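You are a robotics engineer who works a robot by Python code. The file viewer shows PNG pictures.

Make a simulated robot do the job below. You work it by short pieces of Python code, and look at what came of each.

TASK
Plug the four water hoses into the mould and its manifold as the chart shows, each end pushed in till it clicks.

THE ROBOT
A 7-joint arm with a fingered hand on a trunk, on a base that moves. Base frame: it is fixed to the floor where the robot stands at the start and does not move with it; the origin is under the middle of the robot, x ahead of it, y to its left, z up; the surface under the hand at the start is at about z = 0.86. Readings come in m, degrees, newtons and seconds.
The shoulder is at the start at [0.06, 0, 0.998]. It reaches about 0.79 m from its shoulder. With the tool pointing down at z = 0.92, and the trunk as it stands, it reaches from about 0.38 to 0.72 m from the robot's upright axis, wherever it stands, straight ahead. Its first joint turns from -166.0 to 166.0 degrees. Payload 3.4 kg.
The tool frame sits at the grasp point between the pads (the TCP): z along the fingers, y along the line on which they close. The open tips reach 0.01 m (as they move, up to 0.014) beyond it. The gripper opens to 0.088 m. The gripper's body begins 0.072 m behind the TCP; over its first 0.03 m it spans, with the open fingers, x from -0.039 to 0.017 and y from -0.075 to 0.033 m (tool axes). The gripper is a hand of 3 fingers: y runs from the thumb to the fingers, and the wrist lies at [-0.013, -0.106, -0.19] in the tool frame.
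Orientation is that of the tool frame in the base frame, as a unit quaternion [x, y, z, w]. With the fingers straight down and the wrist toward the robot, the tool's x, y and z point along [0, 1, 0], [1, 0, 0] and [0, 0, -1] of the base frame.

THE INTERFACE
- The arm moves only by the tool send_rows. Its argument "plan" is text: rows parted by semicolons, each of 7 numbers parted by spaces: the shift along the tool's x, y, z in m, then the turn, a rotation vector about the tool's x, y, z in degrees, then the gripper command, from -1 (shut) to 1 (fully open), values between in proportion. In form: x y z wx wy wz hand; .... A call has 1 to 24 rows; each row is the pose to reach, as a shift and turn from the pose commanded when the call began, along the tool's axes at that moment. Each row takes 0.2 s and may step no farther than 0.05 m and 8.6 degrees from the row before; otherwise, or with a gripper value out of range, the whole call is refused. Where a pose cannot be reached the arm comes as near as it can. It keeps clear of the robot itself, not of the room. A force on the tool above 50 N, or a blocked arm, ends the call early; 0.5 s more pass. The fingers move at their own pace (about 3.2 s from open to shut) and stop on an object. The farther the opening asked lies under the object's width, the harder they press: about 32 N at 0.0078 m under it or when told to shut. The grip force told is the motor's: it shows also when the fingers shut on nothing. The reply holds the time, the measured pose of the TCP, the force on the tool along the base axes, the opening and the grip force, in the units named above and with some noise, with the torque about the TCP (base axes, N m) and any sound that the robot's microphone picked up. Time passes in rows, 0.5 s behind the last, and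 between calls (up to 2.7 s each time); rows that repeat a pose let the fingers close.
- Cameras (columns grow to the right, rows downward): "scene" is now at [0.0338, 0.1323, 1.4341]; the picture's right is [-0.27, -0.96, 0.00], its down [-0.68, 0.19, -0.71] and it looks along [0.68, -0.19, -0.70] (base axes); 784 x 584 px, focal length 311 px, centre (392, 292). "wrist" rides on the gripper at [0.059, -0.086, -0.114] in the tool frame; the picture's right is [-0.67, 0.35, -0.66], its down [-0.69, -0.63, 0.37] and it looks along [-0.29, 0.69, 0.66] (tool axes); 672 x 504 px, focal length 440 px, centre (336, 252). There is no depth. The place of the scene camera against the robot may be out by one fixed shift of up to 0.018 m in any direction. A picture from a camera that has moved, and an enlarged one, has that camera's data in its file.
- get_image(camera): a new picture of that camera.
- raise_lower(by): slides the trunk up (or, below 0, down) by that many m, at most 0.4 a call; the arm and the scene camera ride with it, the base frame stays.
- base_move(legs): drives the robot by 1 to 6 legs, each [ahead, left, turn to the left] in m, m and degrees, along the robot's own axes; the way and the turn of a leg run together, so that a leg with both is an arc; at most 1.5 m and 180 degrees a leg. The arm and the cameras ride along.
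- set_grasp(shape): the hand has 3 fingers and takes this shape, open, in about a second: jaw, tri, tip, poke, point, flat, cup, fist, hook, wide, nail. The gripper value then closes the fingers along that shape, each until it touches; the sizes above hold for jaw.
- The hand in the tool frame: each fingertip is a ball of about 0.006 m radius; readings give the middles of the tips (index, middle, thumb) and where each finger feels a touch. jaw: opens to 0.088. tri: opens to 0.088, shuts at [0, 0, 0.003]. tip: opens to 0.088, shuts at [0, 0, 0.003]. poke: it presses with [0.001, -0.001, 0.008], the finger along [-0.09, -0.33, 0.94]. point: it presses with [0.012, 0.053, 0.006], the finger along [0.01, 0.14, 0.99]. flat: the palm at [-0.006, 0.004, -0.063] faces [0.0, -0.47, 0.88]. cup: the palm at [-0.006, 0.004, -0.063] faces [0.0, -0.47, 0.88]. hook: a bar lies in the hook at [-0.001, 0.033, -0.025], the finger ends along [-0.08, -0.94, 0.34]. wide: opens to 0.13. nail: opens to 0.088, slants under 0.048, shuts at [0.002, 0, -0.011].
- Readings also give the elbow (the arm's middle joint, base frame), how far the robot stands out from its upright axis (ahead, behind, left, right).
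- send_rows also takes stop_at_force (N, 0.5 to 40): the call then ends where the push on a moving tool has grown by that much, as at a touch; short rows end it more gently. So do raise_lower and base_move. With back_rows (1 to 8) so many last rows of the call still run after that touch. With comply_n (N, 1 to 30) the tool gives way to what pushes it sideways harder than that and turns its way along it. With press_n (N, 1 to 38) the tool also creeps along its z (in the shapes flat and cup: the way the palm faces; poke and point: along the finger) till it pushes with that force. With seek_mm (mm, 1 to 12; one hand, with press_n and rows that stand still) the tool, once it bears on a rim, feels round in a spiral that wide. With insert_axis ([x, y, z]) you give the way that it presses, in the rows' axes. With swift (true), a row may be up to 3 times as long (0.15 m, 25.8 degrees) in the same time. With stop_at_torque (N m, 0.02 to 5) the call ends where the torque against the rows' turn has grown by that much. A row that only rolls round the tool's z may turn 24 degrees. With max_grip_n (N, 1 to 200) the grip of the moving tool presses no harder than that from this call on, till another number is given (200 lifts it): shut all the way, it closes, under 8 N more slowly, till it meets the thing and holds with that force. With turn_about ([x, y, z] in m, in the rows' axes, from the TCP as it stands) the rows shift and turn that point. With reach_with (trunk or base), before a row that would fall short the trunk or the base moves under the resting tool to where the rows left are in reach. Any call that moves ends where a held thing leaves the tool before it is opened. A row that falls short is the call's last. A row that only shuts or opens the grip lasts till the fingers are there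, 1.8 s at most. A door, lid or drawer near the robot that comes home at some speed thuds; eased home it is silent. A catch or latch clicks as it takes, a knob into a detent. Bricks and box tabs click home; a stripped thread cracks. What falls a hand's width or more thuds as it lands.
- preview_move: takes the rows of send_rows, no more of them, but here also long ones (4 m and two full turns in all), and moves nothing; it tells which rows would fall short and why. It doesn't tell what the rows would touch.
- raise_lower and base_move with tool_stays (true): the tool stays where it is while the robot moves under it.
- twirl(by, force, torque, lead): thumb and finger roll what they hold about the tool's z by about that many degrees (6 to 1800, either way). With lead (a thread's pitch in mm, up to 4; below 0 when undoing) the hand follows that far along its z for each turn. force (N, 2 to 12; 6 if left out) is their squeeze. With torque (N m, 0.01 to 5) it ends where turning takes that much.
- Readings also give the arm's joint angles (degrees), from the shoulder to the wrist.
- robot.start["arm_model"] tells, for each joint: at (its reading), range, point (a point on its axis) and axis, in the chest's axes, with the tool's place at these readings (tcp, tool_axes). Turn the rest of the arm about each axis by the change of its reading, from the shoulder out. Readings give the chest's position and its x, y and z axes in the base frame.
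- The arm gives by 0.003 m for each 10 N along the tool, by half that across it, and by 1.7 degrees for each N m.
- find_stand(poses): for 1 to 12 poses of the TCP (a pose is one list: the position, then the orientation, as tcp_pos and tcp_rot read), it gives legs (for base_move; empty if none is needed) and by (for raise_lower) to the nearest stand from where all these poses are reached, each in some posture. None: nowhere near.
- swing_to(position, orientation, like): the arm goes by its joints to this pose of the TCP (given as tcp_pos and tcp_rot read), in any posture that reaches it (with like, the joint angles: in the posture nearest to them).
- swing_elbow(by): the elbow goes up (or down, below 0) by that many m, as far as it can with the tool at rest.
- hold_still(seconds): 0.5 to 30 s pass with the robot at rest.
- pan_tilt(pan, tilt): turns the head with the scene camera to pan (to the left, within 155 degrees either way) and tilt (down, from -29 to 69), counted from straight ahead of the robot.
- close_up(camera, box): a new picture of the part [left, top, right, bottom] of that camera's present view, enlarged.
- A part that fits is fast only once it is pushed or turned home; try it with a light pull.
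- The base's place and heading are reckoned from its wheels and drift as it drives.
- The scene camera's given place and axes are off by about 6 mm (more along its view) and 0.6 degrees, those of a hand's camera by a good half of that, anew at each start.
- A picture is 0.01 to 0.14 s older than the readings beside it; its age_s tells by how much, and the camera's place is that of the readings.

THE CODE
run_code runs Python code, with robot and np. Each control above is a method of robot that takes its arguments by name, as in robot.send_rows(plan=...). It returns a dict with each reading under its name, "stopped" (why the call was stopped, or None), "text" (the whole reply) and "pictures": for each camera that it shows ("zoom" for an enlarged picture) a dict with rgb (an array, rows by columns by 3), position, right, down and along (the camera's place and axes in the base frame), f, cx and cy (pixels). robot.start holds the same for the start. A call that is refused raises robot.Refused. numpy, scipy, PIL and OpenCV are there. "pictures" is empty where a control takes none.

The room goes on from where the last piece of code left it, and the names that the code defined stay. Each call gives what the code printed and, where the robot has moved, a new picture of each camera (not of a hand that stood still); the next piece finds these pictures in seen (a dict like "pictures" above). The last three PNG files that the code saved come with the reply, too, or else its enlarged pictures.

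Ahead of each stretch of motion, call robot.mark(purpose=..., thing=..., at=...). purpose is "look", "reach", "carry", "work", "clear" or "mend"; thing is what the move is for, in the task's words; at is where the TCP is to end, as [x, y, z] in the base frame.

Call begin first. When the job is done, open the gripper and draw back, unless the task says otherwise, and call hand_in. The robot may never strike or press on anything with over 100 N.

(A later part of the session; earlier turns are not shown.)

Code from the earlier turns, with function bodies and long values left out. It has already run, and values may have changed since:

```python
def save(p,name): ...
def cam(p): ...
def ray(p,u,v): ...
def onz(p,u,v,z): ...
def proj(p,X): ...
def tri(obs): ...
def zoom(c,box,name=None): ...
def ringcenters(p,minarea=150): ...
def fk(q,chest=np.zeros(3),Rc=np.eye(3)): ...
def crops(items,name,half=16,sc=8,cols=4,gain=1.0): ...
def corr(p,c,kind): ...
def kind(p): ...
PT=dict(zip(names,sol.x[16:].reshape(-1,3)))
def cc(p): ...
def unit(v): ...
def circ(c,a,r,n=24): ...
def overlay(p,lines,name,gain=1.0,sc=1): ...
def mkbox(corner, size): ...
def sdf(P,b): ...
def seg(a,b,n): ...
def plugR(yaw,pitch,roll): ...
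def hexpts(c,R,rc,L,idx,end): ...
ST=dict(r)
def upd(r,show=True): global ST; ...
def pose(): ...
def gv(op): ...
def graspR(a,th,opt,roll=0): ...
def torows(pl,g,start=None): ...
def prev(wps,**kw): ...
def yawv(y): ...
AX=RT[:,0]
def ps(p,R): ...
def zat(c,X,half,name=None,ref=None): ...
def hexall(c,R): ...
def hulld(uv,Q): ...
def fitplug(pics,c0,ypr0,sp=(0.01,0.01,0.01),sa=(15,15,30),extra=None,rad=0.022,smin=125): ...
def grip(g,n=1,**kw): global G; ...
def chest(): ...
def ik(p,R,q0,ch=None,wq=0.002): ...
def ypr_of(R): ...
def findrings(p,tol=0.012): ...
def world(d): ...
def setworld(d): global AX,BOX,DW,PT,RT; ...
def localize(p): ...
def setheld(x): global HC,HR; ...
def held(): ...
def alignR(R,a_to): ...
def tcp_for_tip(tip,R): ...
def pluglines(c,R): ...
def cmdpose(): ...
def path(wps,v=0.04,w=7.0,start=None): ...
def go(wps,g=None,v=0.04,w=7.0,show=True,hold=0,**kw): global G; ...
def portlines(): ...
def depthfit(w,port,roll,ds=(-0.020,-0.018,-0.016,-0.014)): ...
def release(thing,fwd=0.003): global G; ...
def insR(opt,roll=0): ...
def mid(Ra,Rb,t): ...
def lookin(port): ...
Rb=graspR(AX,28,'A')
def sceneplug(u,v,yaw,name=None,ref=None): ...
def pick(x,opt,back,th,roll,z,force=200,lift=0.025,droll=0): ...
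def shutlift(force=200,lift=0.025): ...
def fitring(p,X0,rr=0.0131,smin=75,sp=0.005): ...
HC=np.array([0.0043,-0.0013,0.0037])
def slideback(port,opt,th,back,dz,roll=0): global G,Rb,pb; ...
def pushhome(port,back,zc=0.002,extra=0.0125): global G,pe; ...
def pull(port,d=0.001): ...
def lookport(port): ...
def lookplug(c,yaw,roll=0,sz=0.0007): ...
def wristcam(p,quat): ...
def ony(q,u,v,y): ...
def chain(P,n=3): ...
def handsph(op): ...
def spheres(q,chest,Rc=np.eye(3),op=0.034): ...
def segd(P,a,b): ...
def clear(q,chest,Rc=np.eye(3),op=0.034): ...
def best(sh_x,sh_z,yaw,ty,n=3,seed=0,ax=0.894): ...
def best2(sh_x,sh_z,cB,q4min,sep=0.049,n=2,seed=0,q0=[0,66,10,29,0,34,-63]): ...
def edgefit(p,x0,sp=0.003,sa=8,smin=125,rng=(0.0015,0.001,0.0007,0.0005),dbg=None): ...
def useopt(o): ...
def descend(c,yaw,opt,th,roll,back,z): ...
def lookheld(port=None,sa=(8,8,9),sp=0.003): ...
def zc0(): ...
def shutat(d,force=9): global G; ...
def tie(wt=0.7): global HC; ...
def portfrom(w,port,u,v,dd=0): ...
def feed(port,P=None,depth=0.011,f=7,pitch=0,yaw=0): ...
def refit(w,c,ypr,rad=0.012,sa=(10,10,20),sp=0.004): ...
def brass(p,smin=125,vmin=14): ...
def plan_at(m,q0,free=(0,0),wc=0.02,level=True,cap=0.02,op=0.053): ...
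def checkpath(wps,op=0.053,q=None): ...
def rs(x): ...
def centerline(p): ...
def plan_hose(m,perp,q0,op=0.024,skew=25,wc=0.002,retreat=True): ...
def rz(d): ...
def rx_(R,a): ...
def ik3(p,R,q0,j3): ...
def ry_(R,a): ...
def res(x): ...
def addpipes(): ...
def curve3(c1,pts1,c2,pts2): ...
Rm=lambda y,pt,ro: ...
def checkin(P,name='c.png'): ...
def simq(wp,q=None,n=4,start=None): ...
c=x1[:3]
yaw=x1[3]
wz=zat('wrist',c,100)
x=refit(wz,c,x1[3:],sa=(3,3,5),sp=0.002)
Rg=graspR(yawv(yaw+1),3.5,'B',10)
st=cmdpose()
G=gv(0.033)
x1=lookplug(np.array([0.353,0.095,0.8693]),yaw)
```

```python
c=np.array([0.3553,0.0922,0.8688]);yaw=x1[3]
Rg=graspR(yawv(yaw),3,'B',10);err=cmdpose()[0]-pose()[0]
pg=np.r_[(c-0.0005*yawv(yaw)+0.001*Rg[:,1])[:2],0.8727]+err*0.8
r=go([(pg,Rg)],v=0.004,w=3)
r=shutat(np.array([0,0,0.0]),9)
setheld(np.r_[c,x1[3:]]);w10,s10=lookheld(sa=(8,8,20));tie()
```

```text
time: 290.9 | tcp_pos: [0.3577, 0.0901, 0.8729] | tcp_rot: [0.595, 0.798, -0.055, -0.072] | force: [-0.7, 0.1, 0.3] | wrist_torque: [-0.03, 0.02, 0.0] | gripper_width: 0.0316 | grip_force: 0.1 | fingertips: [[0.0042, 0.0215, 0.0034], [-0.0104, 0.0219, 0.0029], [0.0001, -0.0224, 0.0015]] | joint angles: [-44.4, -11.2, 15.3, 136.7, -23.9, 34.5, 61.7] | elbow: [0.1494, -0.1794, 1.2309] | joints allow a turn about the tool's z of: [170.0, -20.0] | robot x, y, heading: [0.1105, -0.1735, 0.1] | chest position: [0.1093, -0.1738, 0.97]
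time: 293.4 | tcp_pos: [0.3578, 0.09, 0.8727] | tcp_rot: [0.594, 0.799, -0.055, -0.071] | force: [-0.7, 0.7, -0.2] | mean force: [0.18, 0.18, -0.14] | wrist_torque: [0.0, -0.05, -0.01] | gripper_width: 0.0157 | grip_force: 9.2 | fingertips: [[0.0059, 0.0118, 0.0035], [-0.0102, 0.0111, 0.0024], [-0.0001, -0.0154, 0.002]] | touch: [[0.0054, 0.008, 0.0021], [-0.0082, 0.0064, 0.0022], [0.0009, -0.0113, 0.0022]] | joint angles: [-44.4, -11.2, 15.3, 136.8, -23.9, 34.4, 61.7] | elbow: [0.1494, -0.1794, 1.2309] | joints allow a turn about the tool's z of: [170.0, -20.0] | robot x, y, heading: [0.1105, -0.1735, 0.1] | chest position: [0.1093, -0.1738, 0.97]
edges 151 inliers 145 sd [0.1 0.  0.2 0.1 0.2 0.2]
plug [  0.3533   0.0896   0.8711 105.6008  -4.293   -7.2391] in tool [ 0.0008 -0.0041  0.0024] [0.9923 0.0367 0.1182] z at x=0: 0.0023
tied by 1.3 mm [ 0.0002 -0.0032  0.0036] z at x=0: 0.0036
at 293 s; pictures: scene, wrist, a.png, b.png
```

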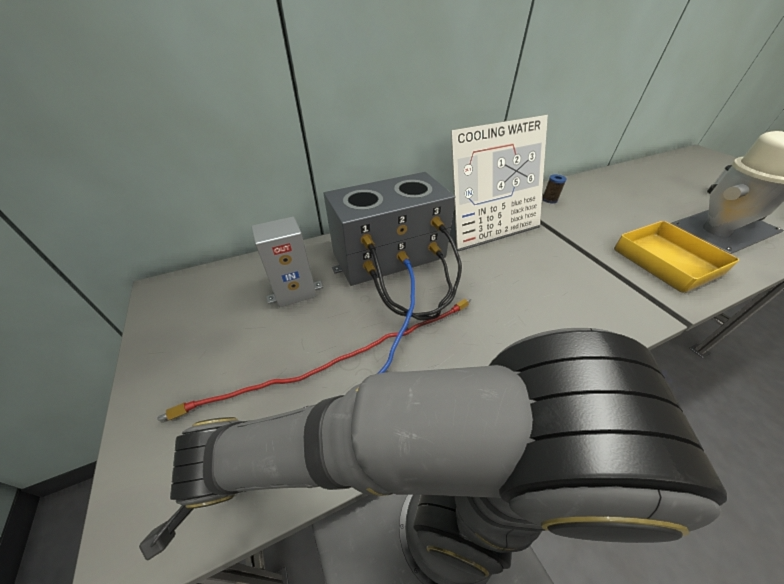

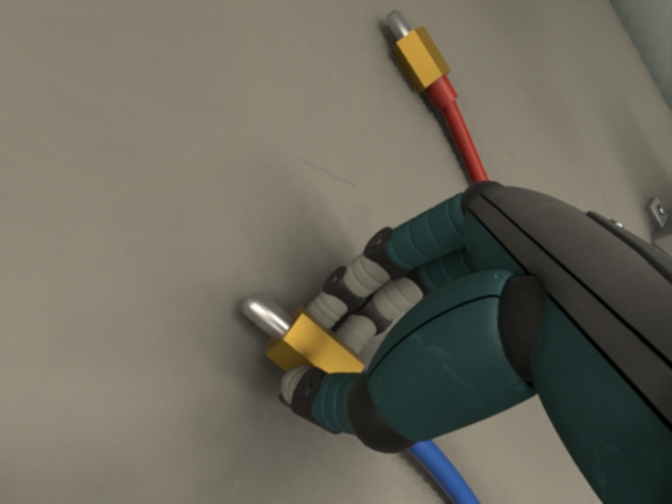

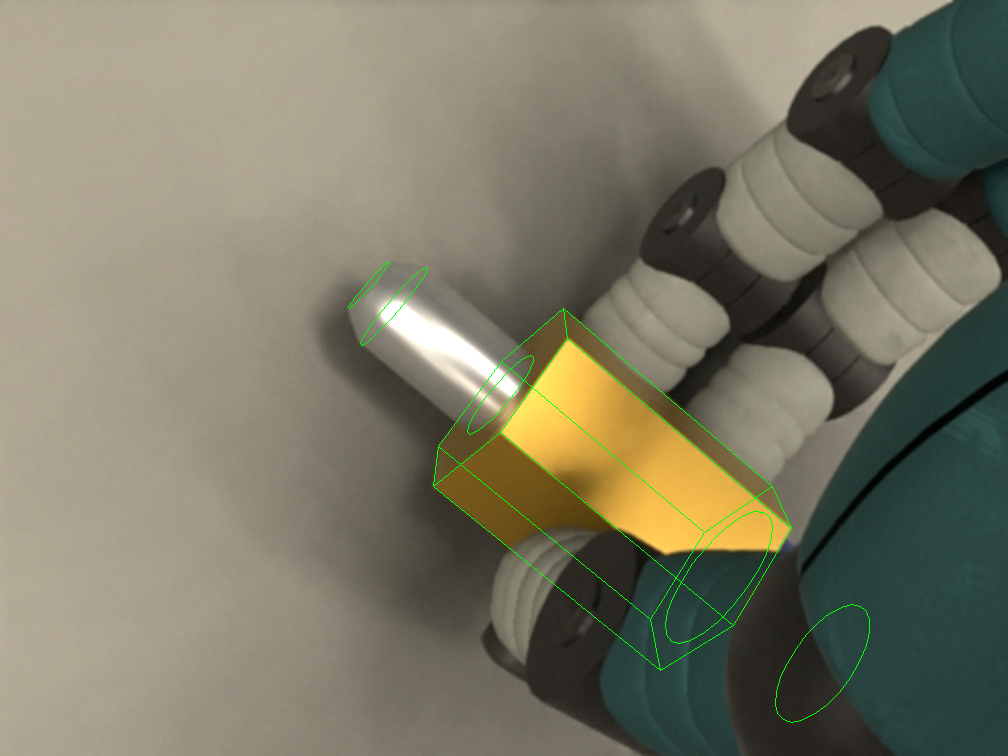

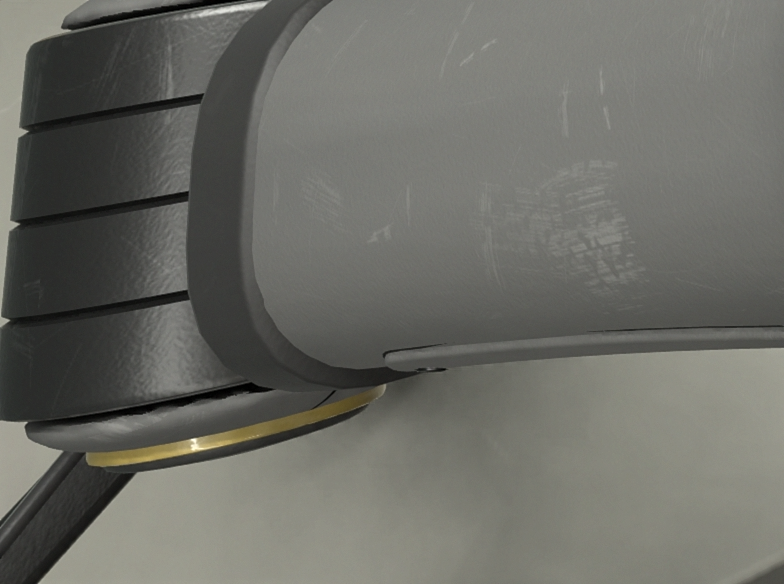

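```python
Ri=insR('B',5);pi_=tcp_for_tip(PT['IN']-0.018*AX,Ri);print(pi_)
p0=cmdpose()[0]
wp=[(p0+[0.004,0,0.016],Rg),(p0+[0.035,0,0.034],graspR(yawv(98),6,'B',10)),([0.47,0.06,0.917],graspR(yawv(66),8,'B',8)),([0.565,-0.025,0.92],graspR(yawv(24),8,'B',6)),(pi_+[-0.018,0.008,0.001],rz(4)@Ri),(pi_,Ri)]
cl=checkpath(wp,op=0.016);simq(wp,n=0)
robot.mark(purpose='carry',thing='blue hose end to port IN',at=pi_.tolist())
if cl>0.008:
    r=go(wp,v=0.028,w=6,max_grip_n=9)
    w10,s10=lookheld('IN',sa=(15,15,20));tie()
```

```text
[ 0.6364 -0.0809  0.9171]
worst (0.0236, ('cam', 'man'), array([ 0.636, -0.081,  0.917])) end q [-24.  30.  -1.  78. -32.  81. 122.]
end [-24.  30.  -1.  78. -32.  81. 122.] 0.0
time: 298.1 | tcp_pos: [0.6357, -0.0808, 0.9167] | tcp_rot: [0.997, 0.004, 0.059, -0.044] | force: [0.4, 0.5, 0.0] | wrist_torque: [0.02, -0.07, -0.02] | gripper_width: 0.0156 | grip_force: 9.2 | fingertips: [[0.0059, 0.0118, 0.0035], [-0.0102, 0.0111, 0.0024], [-0.0001, -0.0154, 0.002]] | touch: [[0.0053, 0.0084, 0.0024], [-0.0098, 0.007, 0.0027], [-0.001, -0.0113, 0.0031]] | joint angles: [-23.0, 30.5, 0.2, 78.0, -32.4, 80.7, 122.8] | elbow: [0.3179, -0.1133, 1.1791] | joints allow a turn about the tool's z of: [50.0, -80.0] | robot x, y, heading: [0.1105, -0.1735, 0.1] | chest position: [0.1095, -0.1741, 0.9698]
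edges 153 inliers 153 sd [0.1 0.1 0.2 0.1 0.1 0.2]
plug [  0.6351  -0.076    0.9133  -0.2246   1.2999 -12.4757] in tool [-0.0009 -0.0045  0.0037] [0.9954 0.0151 0.0945] z at x=0: 0.0038
tip-port (along,left,up) mm [-19.8   1.9   0.2]
tied by 1.6 mm [-0.0018 -0.0033  0.0053] z at x=0: 0.0055
at 298 s; pictures: scene, wrist, a.png, b.png
```

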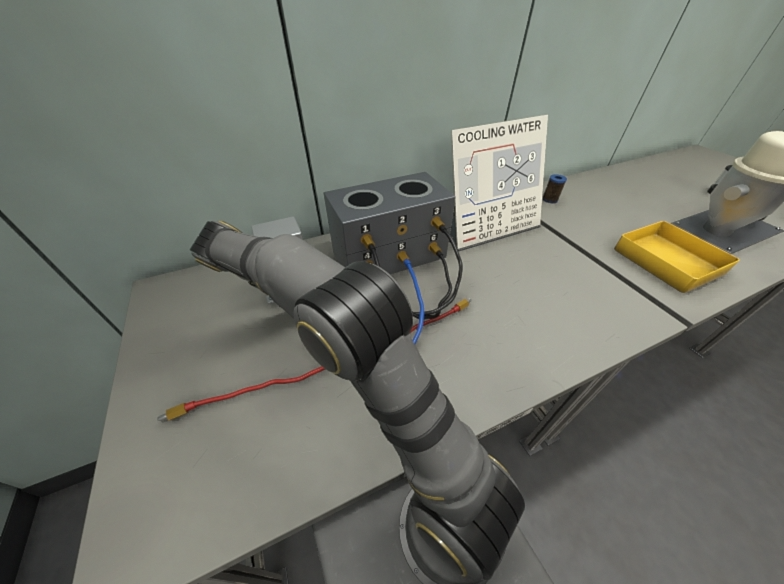

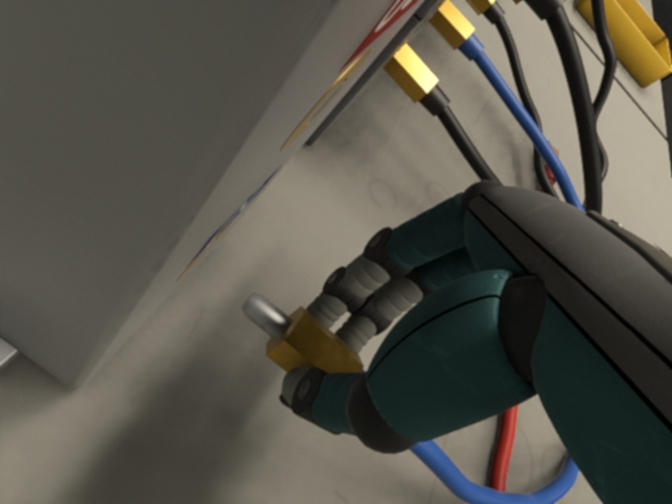

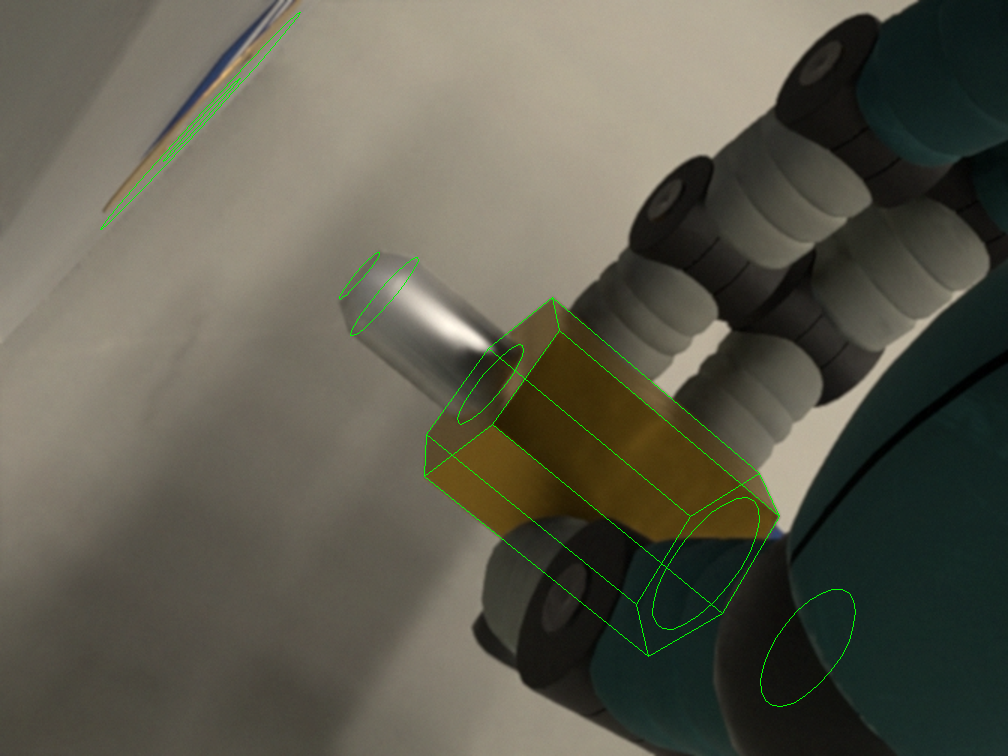

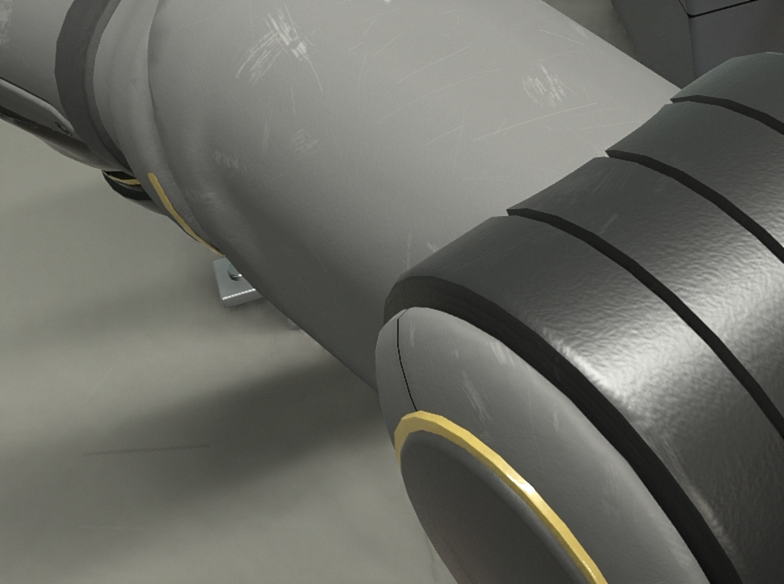

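```python
wp_=zat('wrist',PT['IN'],75);overlay(wp_,portlines(),'a.png',1.8,sc=1.5);print(PT['IN'],np.array(proj(cc(wp_),PT['IN']))*1.5)
```

```text
[ 0.6849 -0.0785  0.9138] [503.6982 378.1354]
at 298 s; pictures: a.png
```

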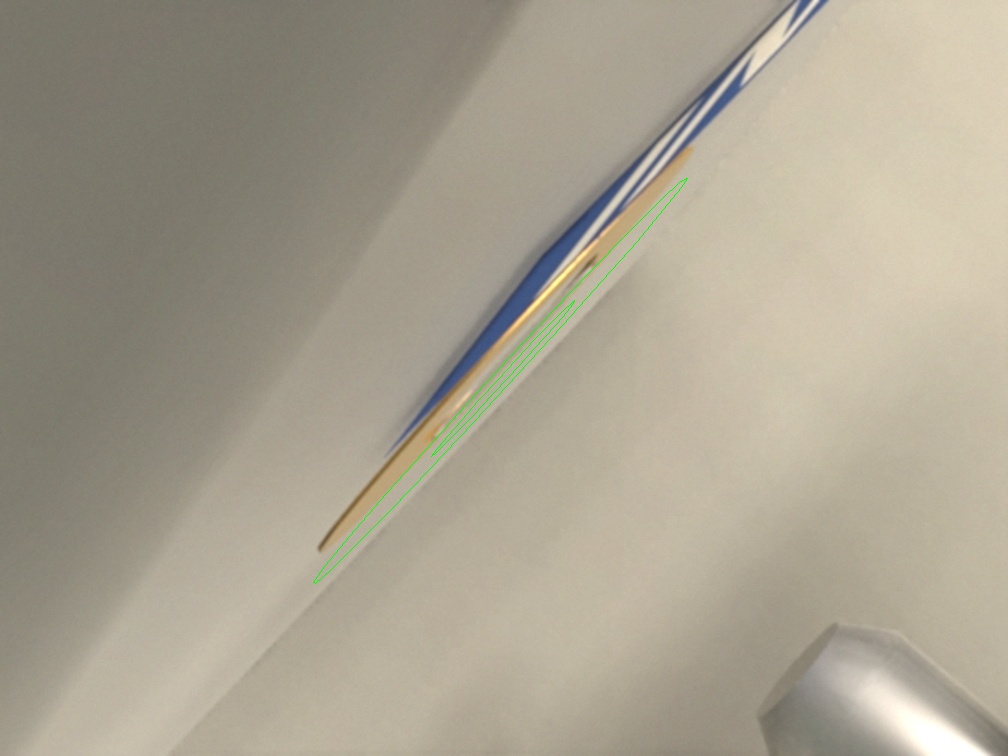

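```python
P=portfrom(wp_,'IN',509,347,dd=0.0005)
r=feed('IN',P,pitch=1)
```

```text
port [ 0.6857 -0.0799  0.9141] [ 0.6849 -0.0785  0.9138]
edges 161 inliers 157 sd [0.1 0.1 0.2 0.1 0.1 0.2]
plug [  0.6507  -0.0775   0.9139   0.4772   1.2647 -12.6245] in tool [-0.001 -0.004  0.004] [ 0.9955 -0.0152  0.093 ] z at x=0: 0.0041
tip-port (along,left,up) mm [-4.2  1.2  0.7]
tied by 1.1 mm [-0.0015 -0.0033  0.0051] z at x=0: 0.0052
before feeding [-5.5  1.8 -0.8]
time: 301.2 | tcp_pos: [0.667, -0.0841, 0.9185] | tcp_rot: [0.997, -0.007, 0.057, -0.044] | force: [-4.1, 0.5, -0.9] | wrist_torque: [0.04, 0.02, 0.01] | gripper_width: 0.0147 | grip_force: 9.7 | fingertips: [[0.0037, 0.011, 0.0023], [-0.0089, 0.0111, 0.0032], [-0.0014, -0.0149, 0.0031]] | touch: [[0.0044, 0.0066, 0.0018], [-0.0091, 0.0067, 0.0025], [-0.0025, -0.0112, 0.0038]] | joint angles: [-21.6, 38.3, -0.5, 65.4, -31.6, 84.6, 119.4] | elbow: [0.3427, -0.1055, 1.1517] | joints allow a turn about the tool's z of: [30.0, -90.0] | robot x, y, heading: [0.1104, -0.1735, 0.1] | chest position: [0.1091, -0.1742, 0.9698]
too few edges
[  0.6651  -0.0803   0.9136   0.2482   1.2547 -12.6113] [-0.0025 -0.0033  0.005 ] tip-port [ 9.4 -0.1  0.1]
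at 301 s; pictures: scene, wrist, a.png, b.png, c.png
```

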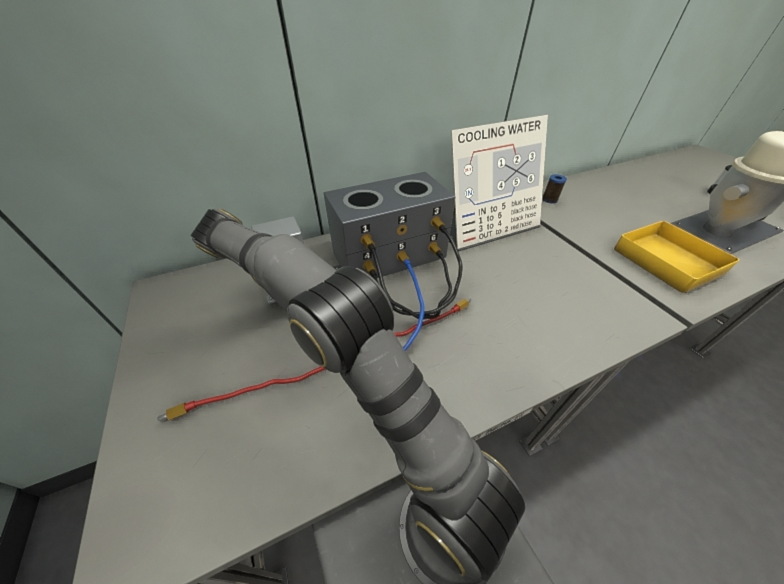

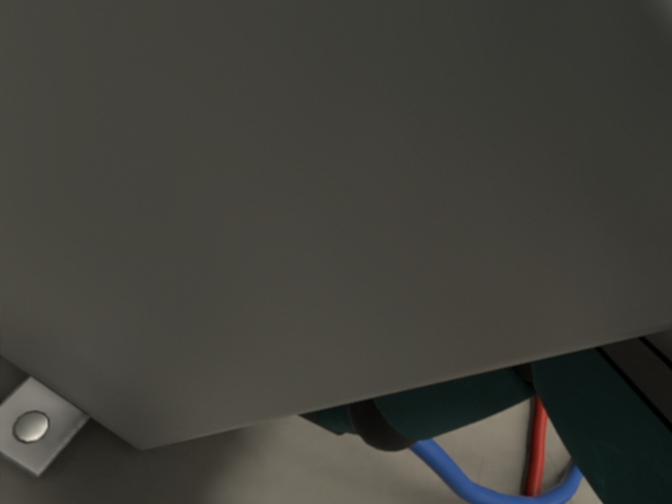

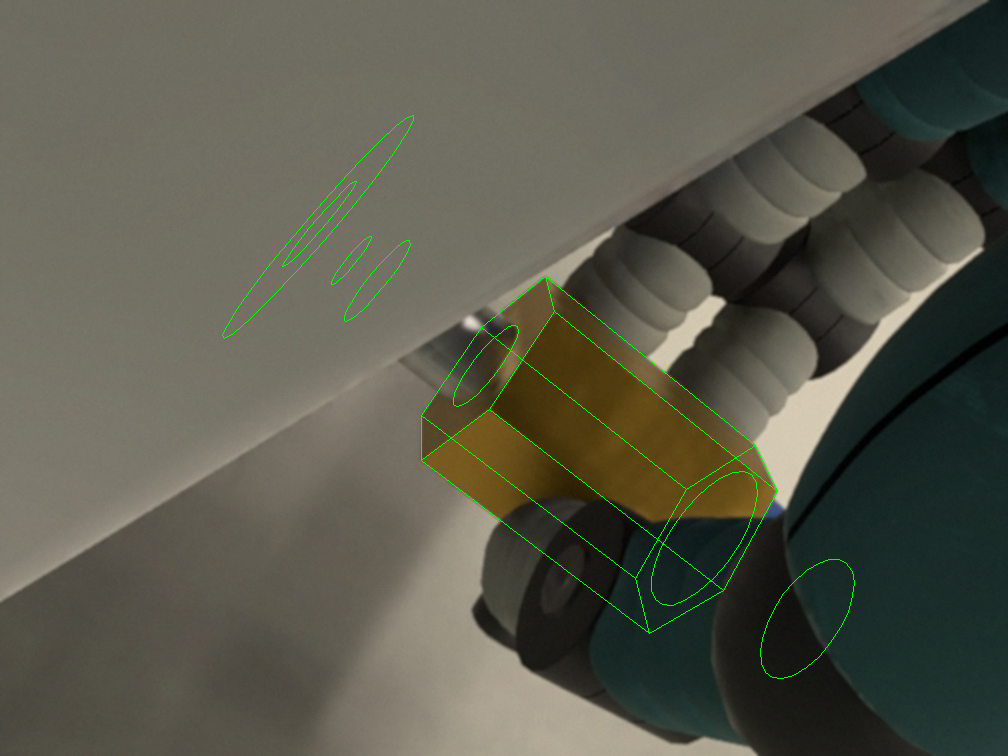

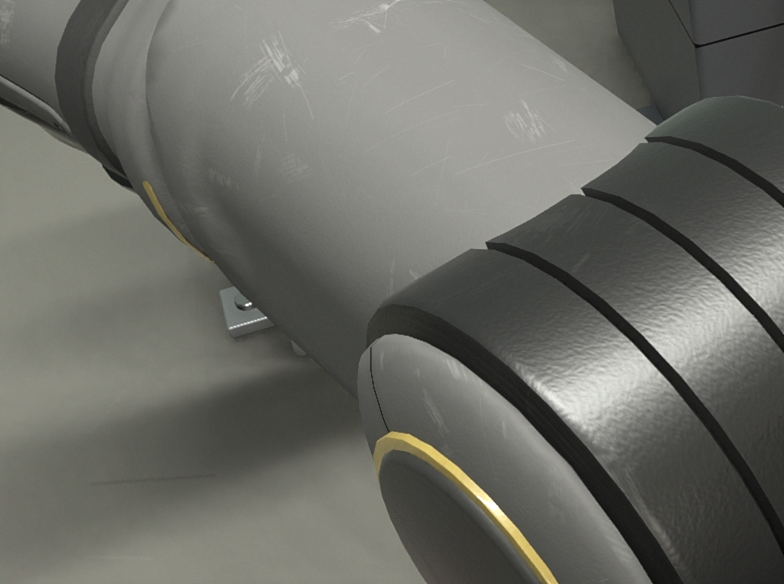

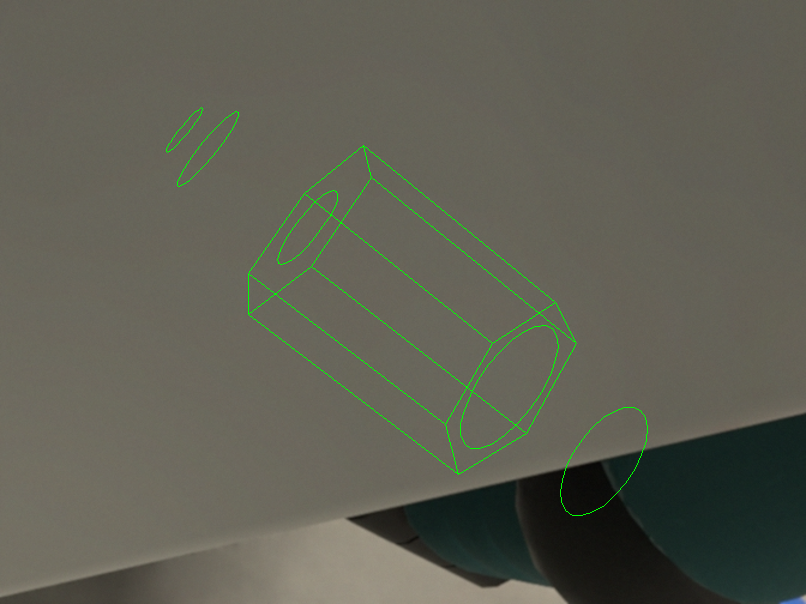

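```python
PT['IN']=P.copy()
slideback('IN','B',10,0.0245,0.0,roll=3)
```

```text
time: 303.2 | tcp_pos: [0.6405, -0.0797, 0.9118] | tcp_rot: [0.996, -0.016, 0.087, -0.025] | force: [0.5, 0.9, 0.4] | wrist_torque: [0.02, -0.02, 0.0] | gripper_width: 0.0242 | grip_force: 0.1 | fingertips: [[0.0046, 0.0186, 0.0041], [-0.0094, 0.0195, 0.004], [-0.0016, -0.0206, 0.0033]] | joint angles: [-25.2, 31.6, -1.4, 77.9, -34.1, 80.3, 127.7] | elbow: [0.3192, -0.106, 1.1742] | joints allow a turn about the tool's z of: [60.0, -90.0] | robot x, y, heading: [0.1105, -0.1735, 0.1] | chest position: [0.1094, -0.1741, 0.9698]
edges 175 inliers 173 sd [0.  0.1 0.1 0.1 0.2 0.1]
[  0.6636  -0.0787   0.9127  -1.9062   3.378  -17.08  ] in tool [ 0.0228 -0.0016  0.0032] [0.9935 0.0026 0.1141] axis at tool x=0: [ 0.     -0.0017  0.0006] tip-port [7.8 0.3 0.4]
at 303 s; pictures: scene, wrist, a.png
```

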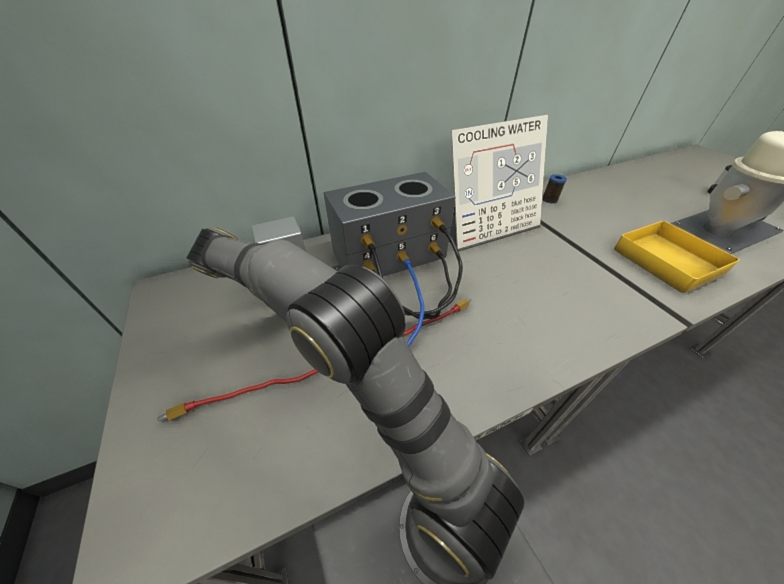

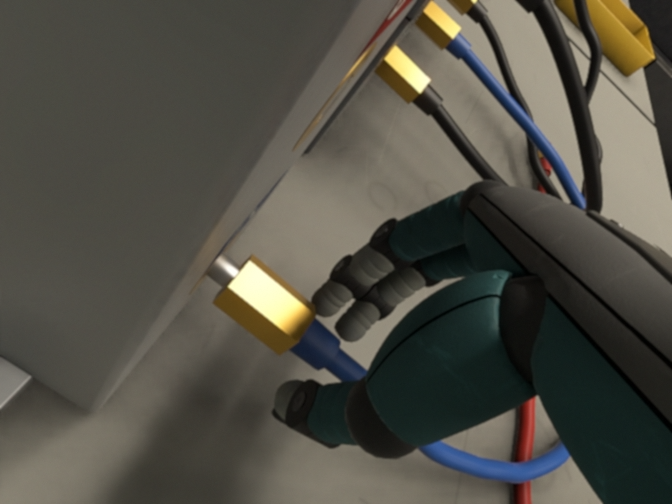

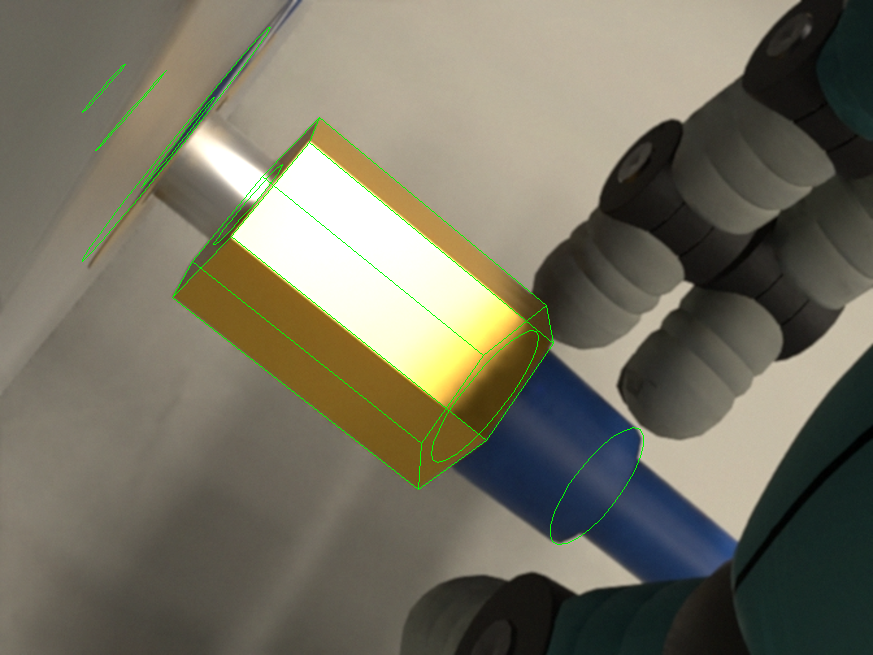

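```python
GAP=0.016-0.0072
r=pushhome('IN',0.023,zc=0.0027)
```

```text
time: 304.4 | tcp_pos: [0.6396, -0.0781, 0.9132] | tcp_rot: [0.996, -0.016, 0.086, -0.025] | force: [0.6, -1.6, 1.1] | mean force: [-0.19, -0.67, -0.15] | wrist_torque: [-0.02, 0.03, -0.01] | gripper_width: 0.0071 | grip_force: 32.0 | fingertips: [[0.0047, 0.0107, 0.0033], [-0.0086, 0.009, 0.0045], [-0.0002, -0.012, 0.0024]] | touch: [[0.0051, 0.0075, 0.0025], -, [0.0, -0.0072, 0.002]] | joint angles: [-25.4, 31.7, -1.4, 77.8, -34.0, 80.5, 127.8] | elbow: [0.3213, -0.1047, 1.1774] | joints allow a turn about the tool's z of: [60.0, -90.0] | robot x, y, heading: [0.1105, -0.1735, 0.1] | chest position: [0.1094, -0.1743, 0.9698]
time: 306.2 | tcp_pos: [0.6514, -0.0791, 0.9164] | tcp_rot: [0.997, -0.018, 0.078, -0.024] | force: [-29.3, -2.2, -1.3] | wrist_torque: [-0.04, 0.11, -0.03] | gripper_width: 0.0047 | grip_force: 32.4 | fingertips: [[0.003, 0.0108, 0.0031], [-0.0115, 0.0103, 0.0041], [-0.0028, -0.0073, 0.002]] | touch: [[0.0037, 0.0096, 0.0029], [-0.0072, 0.0072, 0.0026], [-0.0023, -0.0047, 0.0018]] | joint angles: [-24.5, 35.7, -1.6, 71.1, -33.4, 83.2, 125.0] | elbow: [0.3327, -0.1038, 1.1615] | joints allow a turn about the tool's z of: [40.0, -90.0] | robot x, y, heading: [0.1102, -0.1735, 0.1] | chest position: [0.1057, -0.1742, 0.9706] | heard: snap
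at 306 s; pictures: scene, wrist
```

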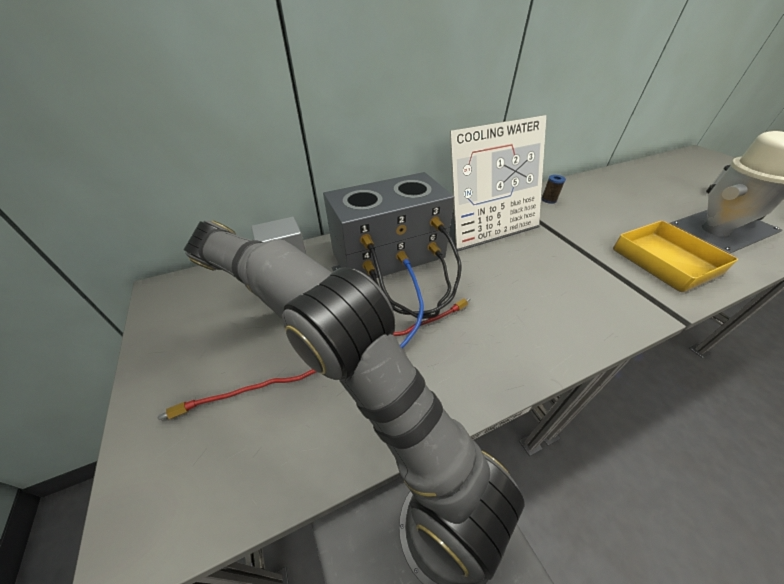

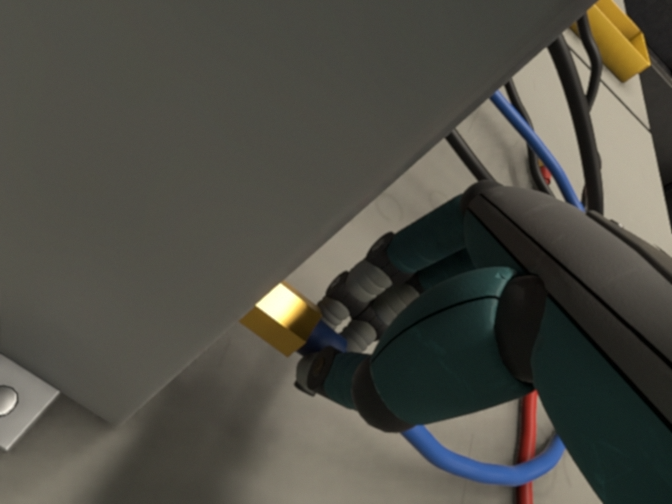

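```python
r=pull('IN',0.005)
SM=125
xl=sceneplug(176,411,100,'a.png');xr=sceneplug(463,303,-85,'b.png')
```

```text
time: 307.5 | tcp_pos: [0.6479, -0.0794, 0.9154] | tcp_rot: [0.996, -0.013, 0.088, -0.025] | force: [9.7, -0.1, 0.2] | wrist_torque: [-0.02, 0.01, 0.0] | gripper_width: 0.0047 | grip_force: 32.6 | fingertips: [[0.0034, 0.011, 0.0032], [-0.0097, 0.0099, 0.0039], [-0.0026, -0.0082, 0.0021]] | touch: [[0.004, 0.0079, 0.0034], -, [-0.0018, -0.0051, 0.0016]] | joint angles: [-25.2, 32.3, -1.8, 76.2, -34.2, 80.6, 126.9] | elbow: [0.3239, -0.1073, 1.1732] | joints allow a turn about the tool's z of: [60.0, -90.0] | robot x, y, heading: [0.1109, -0.1734, 0.1] | chest position: [0.1105, -0.174, 0.9713]
edges 156 inliers 112 sd [0.2 0.1 0.3 0.2 0.3 0.2]
scene plug [ 0.5099  0.1728  0.8693 91.8256  1.112  -2.2978]
edges 145 inliers 144 sd [0.2 0.2 0.3 0.2 0.3 0.2]
scene plug [  0.5038  -0.4205   0.8696 -78.3942   0.454    0.0963]
at 307 s; pictures: scene, wrist, a.png, b.png
```

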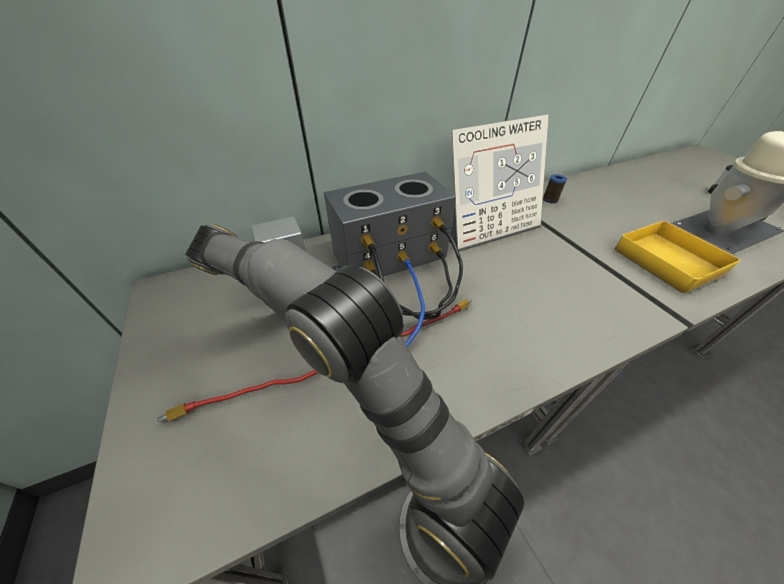

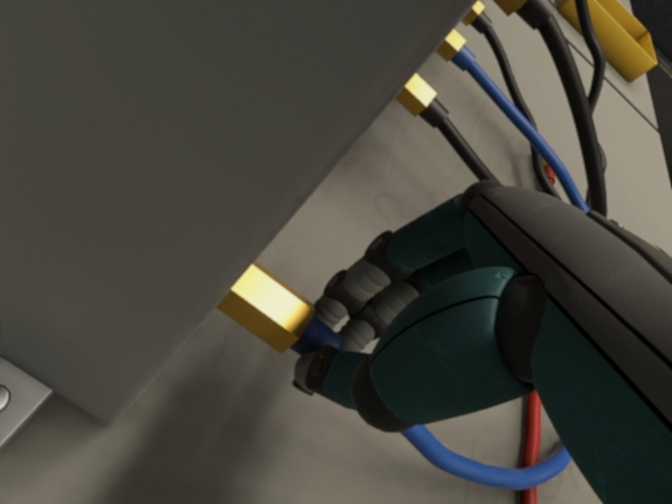

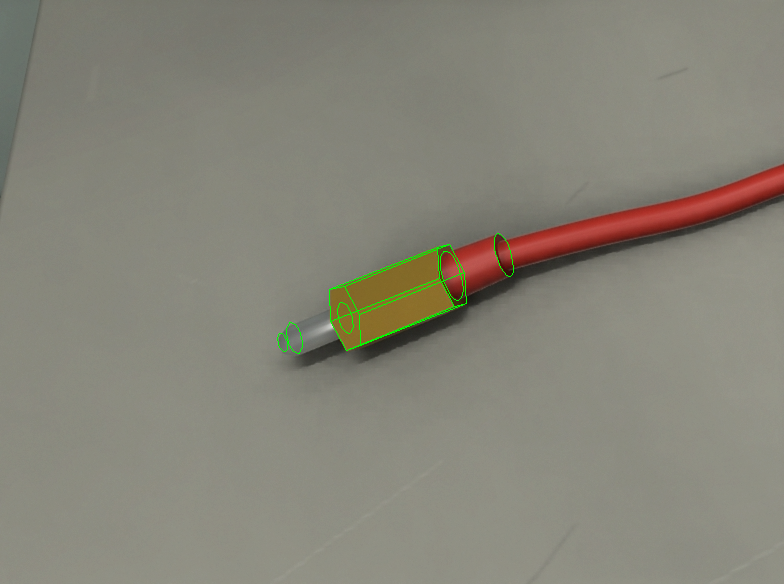

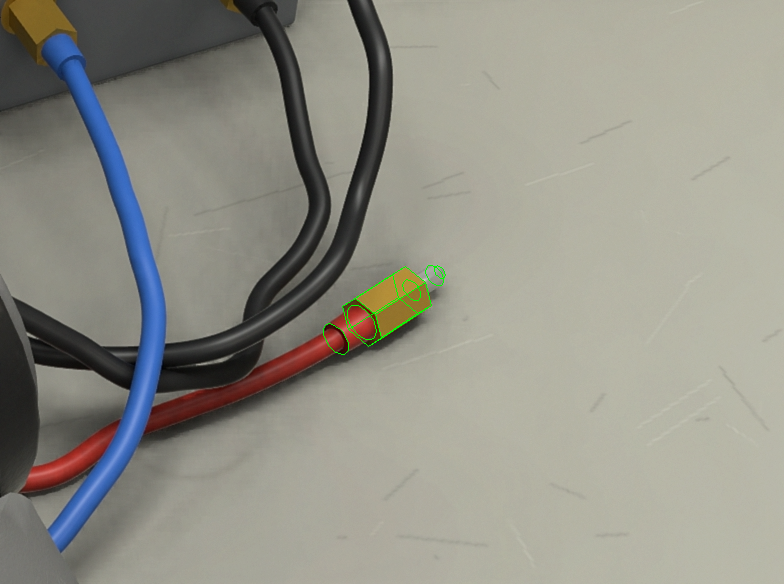

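```python
PIN=PT['IN'].copy()
c=xl[:3];yaw=xl[3];Rg=graspR(yawv(yaw),3,'B',10);p0=cmdpose()[0]
wp=[(p0+[-0.008,0,0.032],Rb),([0.595,0.02,0.965],graspR(yawv(35),6,'B',6)),([0.525,0.15,0.935],graspR(yawv(82),3,'B',10)),(c+[0,0,0.045],Rg)]
cl=checkpath(wp,op=0.034);prev(wp)
if cl>0.008:
    release('blue hose end in port IN',fwd=0.004)
    robot.mark(purpose='reach',thing='red hose end',at=(c+[0,0,0.003]).tolist())
    r=go(wp,v=0.04,w=7.5)
    SM=105;xl=lookplug(np.r_[c[:2],0.869],yaw)
    sB=zoom('scene',[250,220,500,410],'b.png')
```

```text
worst (0.0278, ('cam', 'man'), array([ 0.646, -0.08 ,  0.922])) end q [-33.  20.  21.  93. -33.  52.  68.]
17 rows: every row is in reach
fingertips at the last pose, as now bent (base frame): [[0.517, 0.177, 0.911], [0.516, 0.163, 0.91], [0.499, 0.171, 0.915]]
time: 312.8 | tcp_pos: [0.5104, 0.1749, 0.9143] | tcp_rot: [0.695, 0.714, -0.046, -0.076] | force: [0.0, -0.9, -0.3] | wrist_torque: [-0.01, 0.03, -0.03] | gripper_width: 0.0355 | grip_force: 0.0 | fingertips: [[0.004, 0.0223, 0.0037], [-0.0096, 0.0231, 0.0033], [-0.0008, -0.0238, 0.002]] | joint angles: [-34.5, 21.1, 19.5, 91.7, -33.1, 52.8, 67.7] | elbow: [0.2661, -0.097, 1.203] | joints allow a turn about the tool's z of: [70.0, -150.0] | robot x, y, heading: [0.1105, -0.1735, 0.1] | chest position: [0.1096, -0.1738, 0.9703]
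edges 145 inliers 115 sd [0.1 0.1 0.2 0.2 0.2 0.3]
edges 136 inliers 107 sd [0.1 0.1 0.3 0.2 0.3 0.2]
plug on table [ 0.5082  0.1726  0.8697 91.6382 -0.4865  5.7259]
at 313 s; pictures: scene, wrist, a.png, b.png
```

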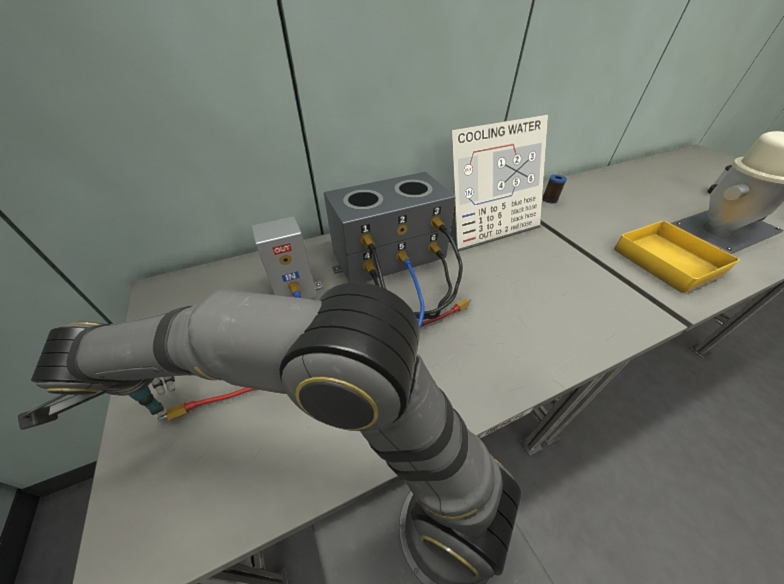

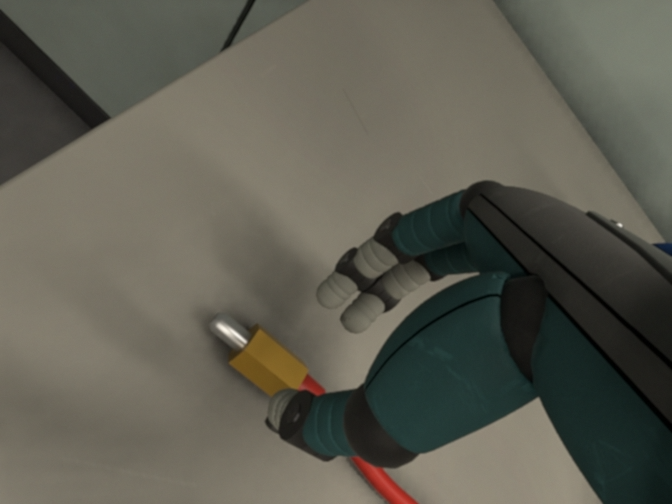

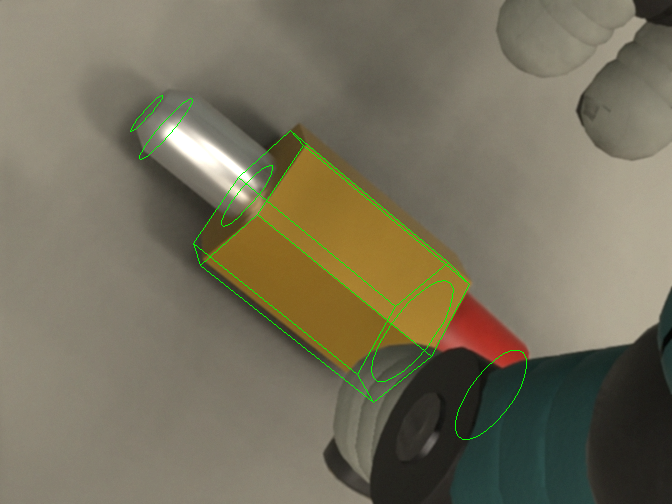

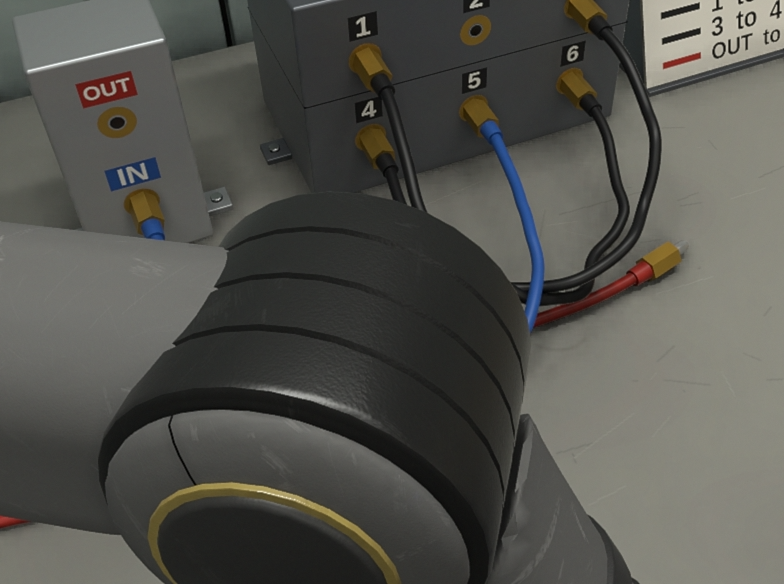

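```python
wz=zat('wrist',c,100);x=edgefit(wz,np.r_[0.5094,0.1726,0.869,91.6,0,0],sp=(.003,.003,0.0005),sa=(3,1,2),rng=(0.0012,0.0008,0.0005),smin=SM);print(x)
c=x[:3].copy();yaw=x[3];xl=x.copy()
r=descend(c+0.0008*Rg[:,1],yaw,'B',th=2.5,roll=10,back=0.0,z=0.874)
wz=zat('wrist',c,100);x=refit(wz,c,xl[3:],sa=(3,3,3),sp=0.002);print(x);setheld(x);print(HC,zc0());overlay(wz,pluglines(x[:3],plugR(*x[3:])),'a.png',1.4)
p,R=pose();print([(p+R@t).round(4) for t in np.array(ST['fingertips'])])
```

```text
edges 194 inliers 188 sd [0.1 0.  0.2 0.1 0.1 0.1]
[ 0.5093  0.1726  0.8696 91.8196 -0.151   0.031 ]
time: 314.4 | tcp_pos: [0.5096, 0.1722, 0.8743] | tcp_rot: [0.695, 0.714, -0.046, -0.076] | force: [0.4, 0.5, 0.4] | wrist_torque: [0.03, -0.01, -0.03] | gripper_width: 0.0355 | grip_force: 0.1 | fingertips: [[0.004, 0.0223, 0.0037], [-0.0096, 0.0231, 0.0033], [-0.0008, -0.0238, 0.002]] | joint angles: [-35.6, 23.5, 17.8, 96.0, -36.3, 46.9, 72.0] | elbow: [0.2733, -0.0882, 1.1932] | joints allow a turn about the tool's z of: [80.0, -150.0] | robot x, y, heading: [0.1105, -0.1735, 0.1] | chest position: [0.1096, -0.1738, 0.9703]
edges 168 inliers 163 sd [0.1 0.1 0.1 0.1 0.2 0.1]
[ 0.5097  0.1725  0.8683 91.782  -0.1182  1.1774]
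[0.     0.0011 0.0059] 0.005887724515308765
[array([0.5308, 0.177 , 0.867 ]), array([0.532 , 0.1634, 0.8667]), array([0.4858, 0.1708, 0.8764])]
at 314 s; pictures: scene, wrist, a.png
```

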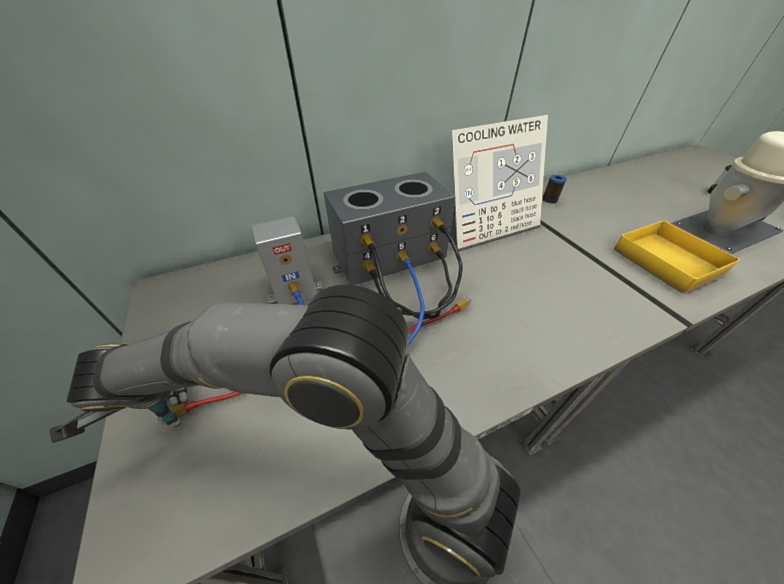

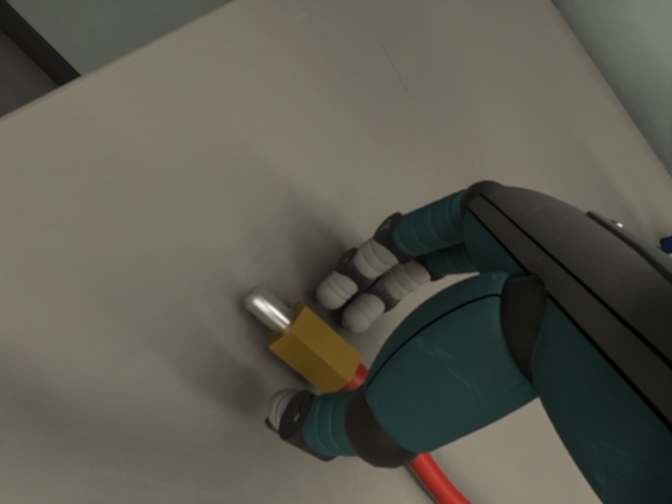

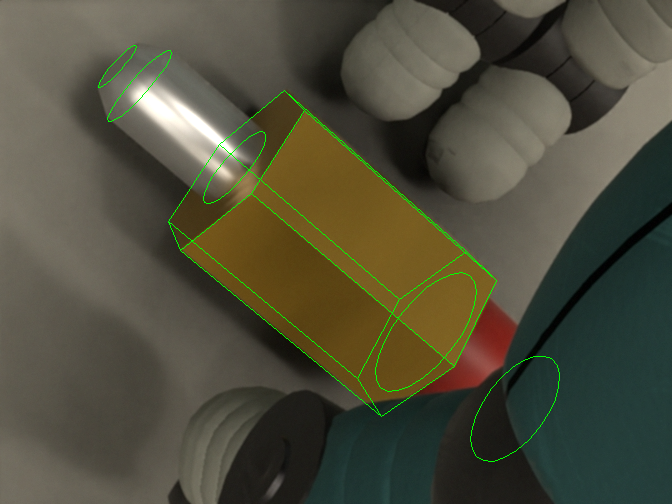

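```python
r=shutat(np.array([0.0015,0,-0.0021]),9)
setheld(np.r_[x[:3],xl[3:]]);w10,s10=lookheld(sa=(8,8,20));tie()
```

```text
time: 316.2 | tcp_pos: [0.5121, 0.1724, 0.8719] | tcp_rot: [0.695, 0.714, -0.046, -0.076] | force: [-0.3, 0.1, 0.0] | mean force: [0.23, 0.08, -0.02] | wrist_torque: [0.02, 0.01, -0.02] | gripper_width: 0.0141 | grip_force: 9.2 | fingertips: [[0.0051, 0.0128, 0.0025], [-0.0094, 0.012, 0.003], [0.0013, -0.0139, 0.0032]] | touch: [[0.0059, 0.0092, 0.0016], [-0.0088, 0.0084, 0.0029], [-0.001, -0.0103, 0.0032]] | joint angles: [-35.5, 23.9, 17.7, 95.7, -36.4, 46.7, 71.9] | elbow: [0.2725, -0.0901, 1.1932] | joints allow a turn about the tool's z of: [80.0, -150.0] | robot x, y, heading: [0.1105, -0.1735, 0.1] | chest position: [0.1096, -0.1738, 0.9703]
edges 151 inliers 147 sd [0.1 0.1 0.2 0.1 0.1 0.2]
plug [ 0.509   0.1731  0.8702 87.9999 -0.104  -8.4743] in tool [ 0.0007 -0.0027  0.0022] [0.9972 0.0651 0.0357] z at x=0: 0.0022
tied by 1.2 mm [ 0.0002 -0.0019  0.0033] z at x=0: 0.0033
at 316 s; pictures: scene, wrist, a.png, b.png
```

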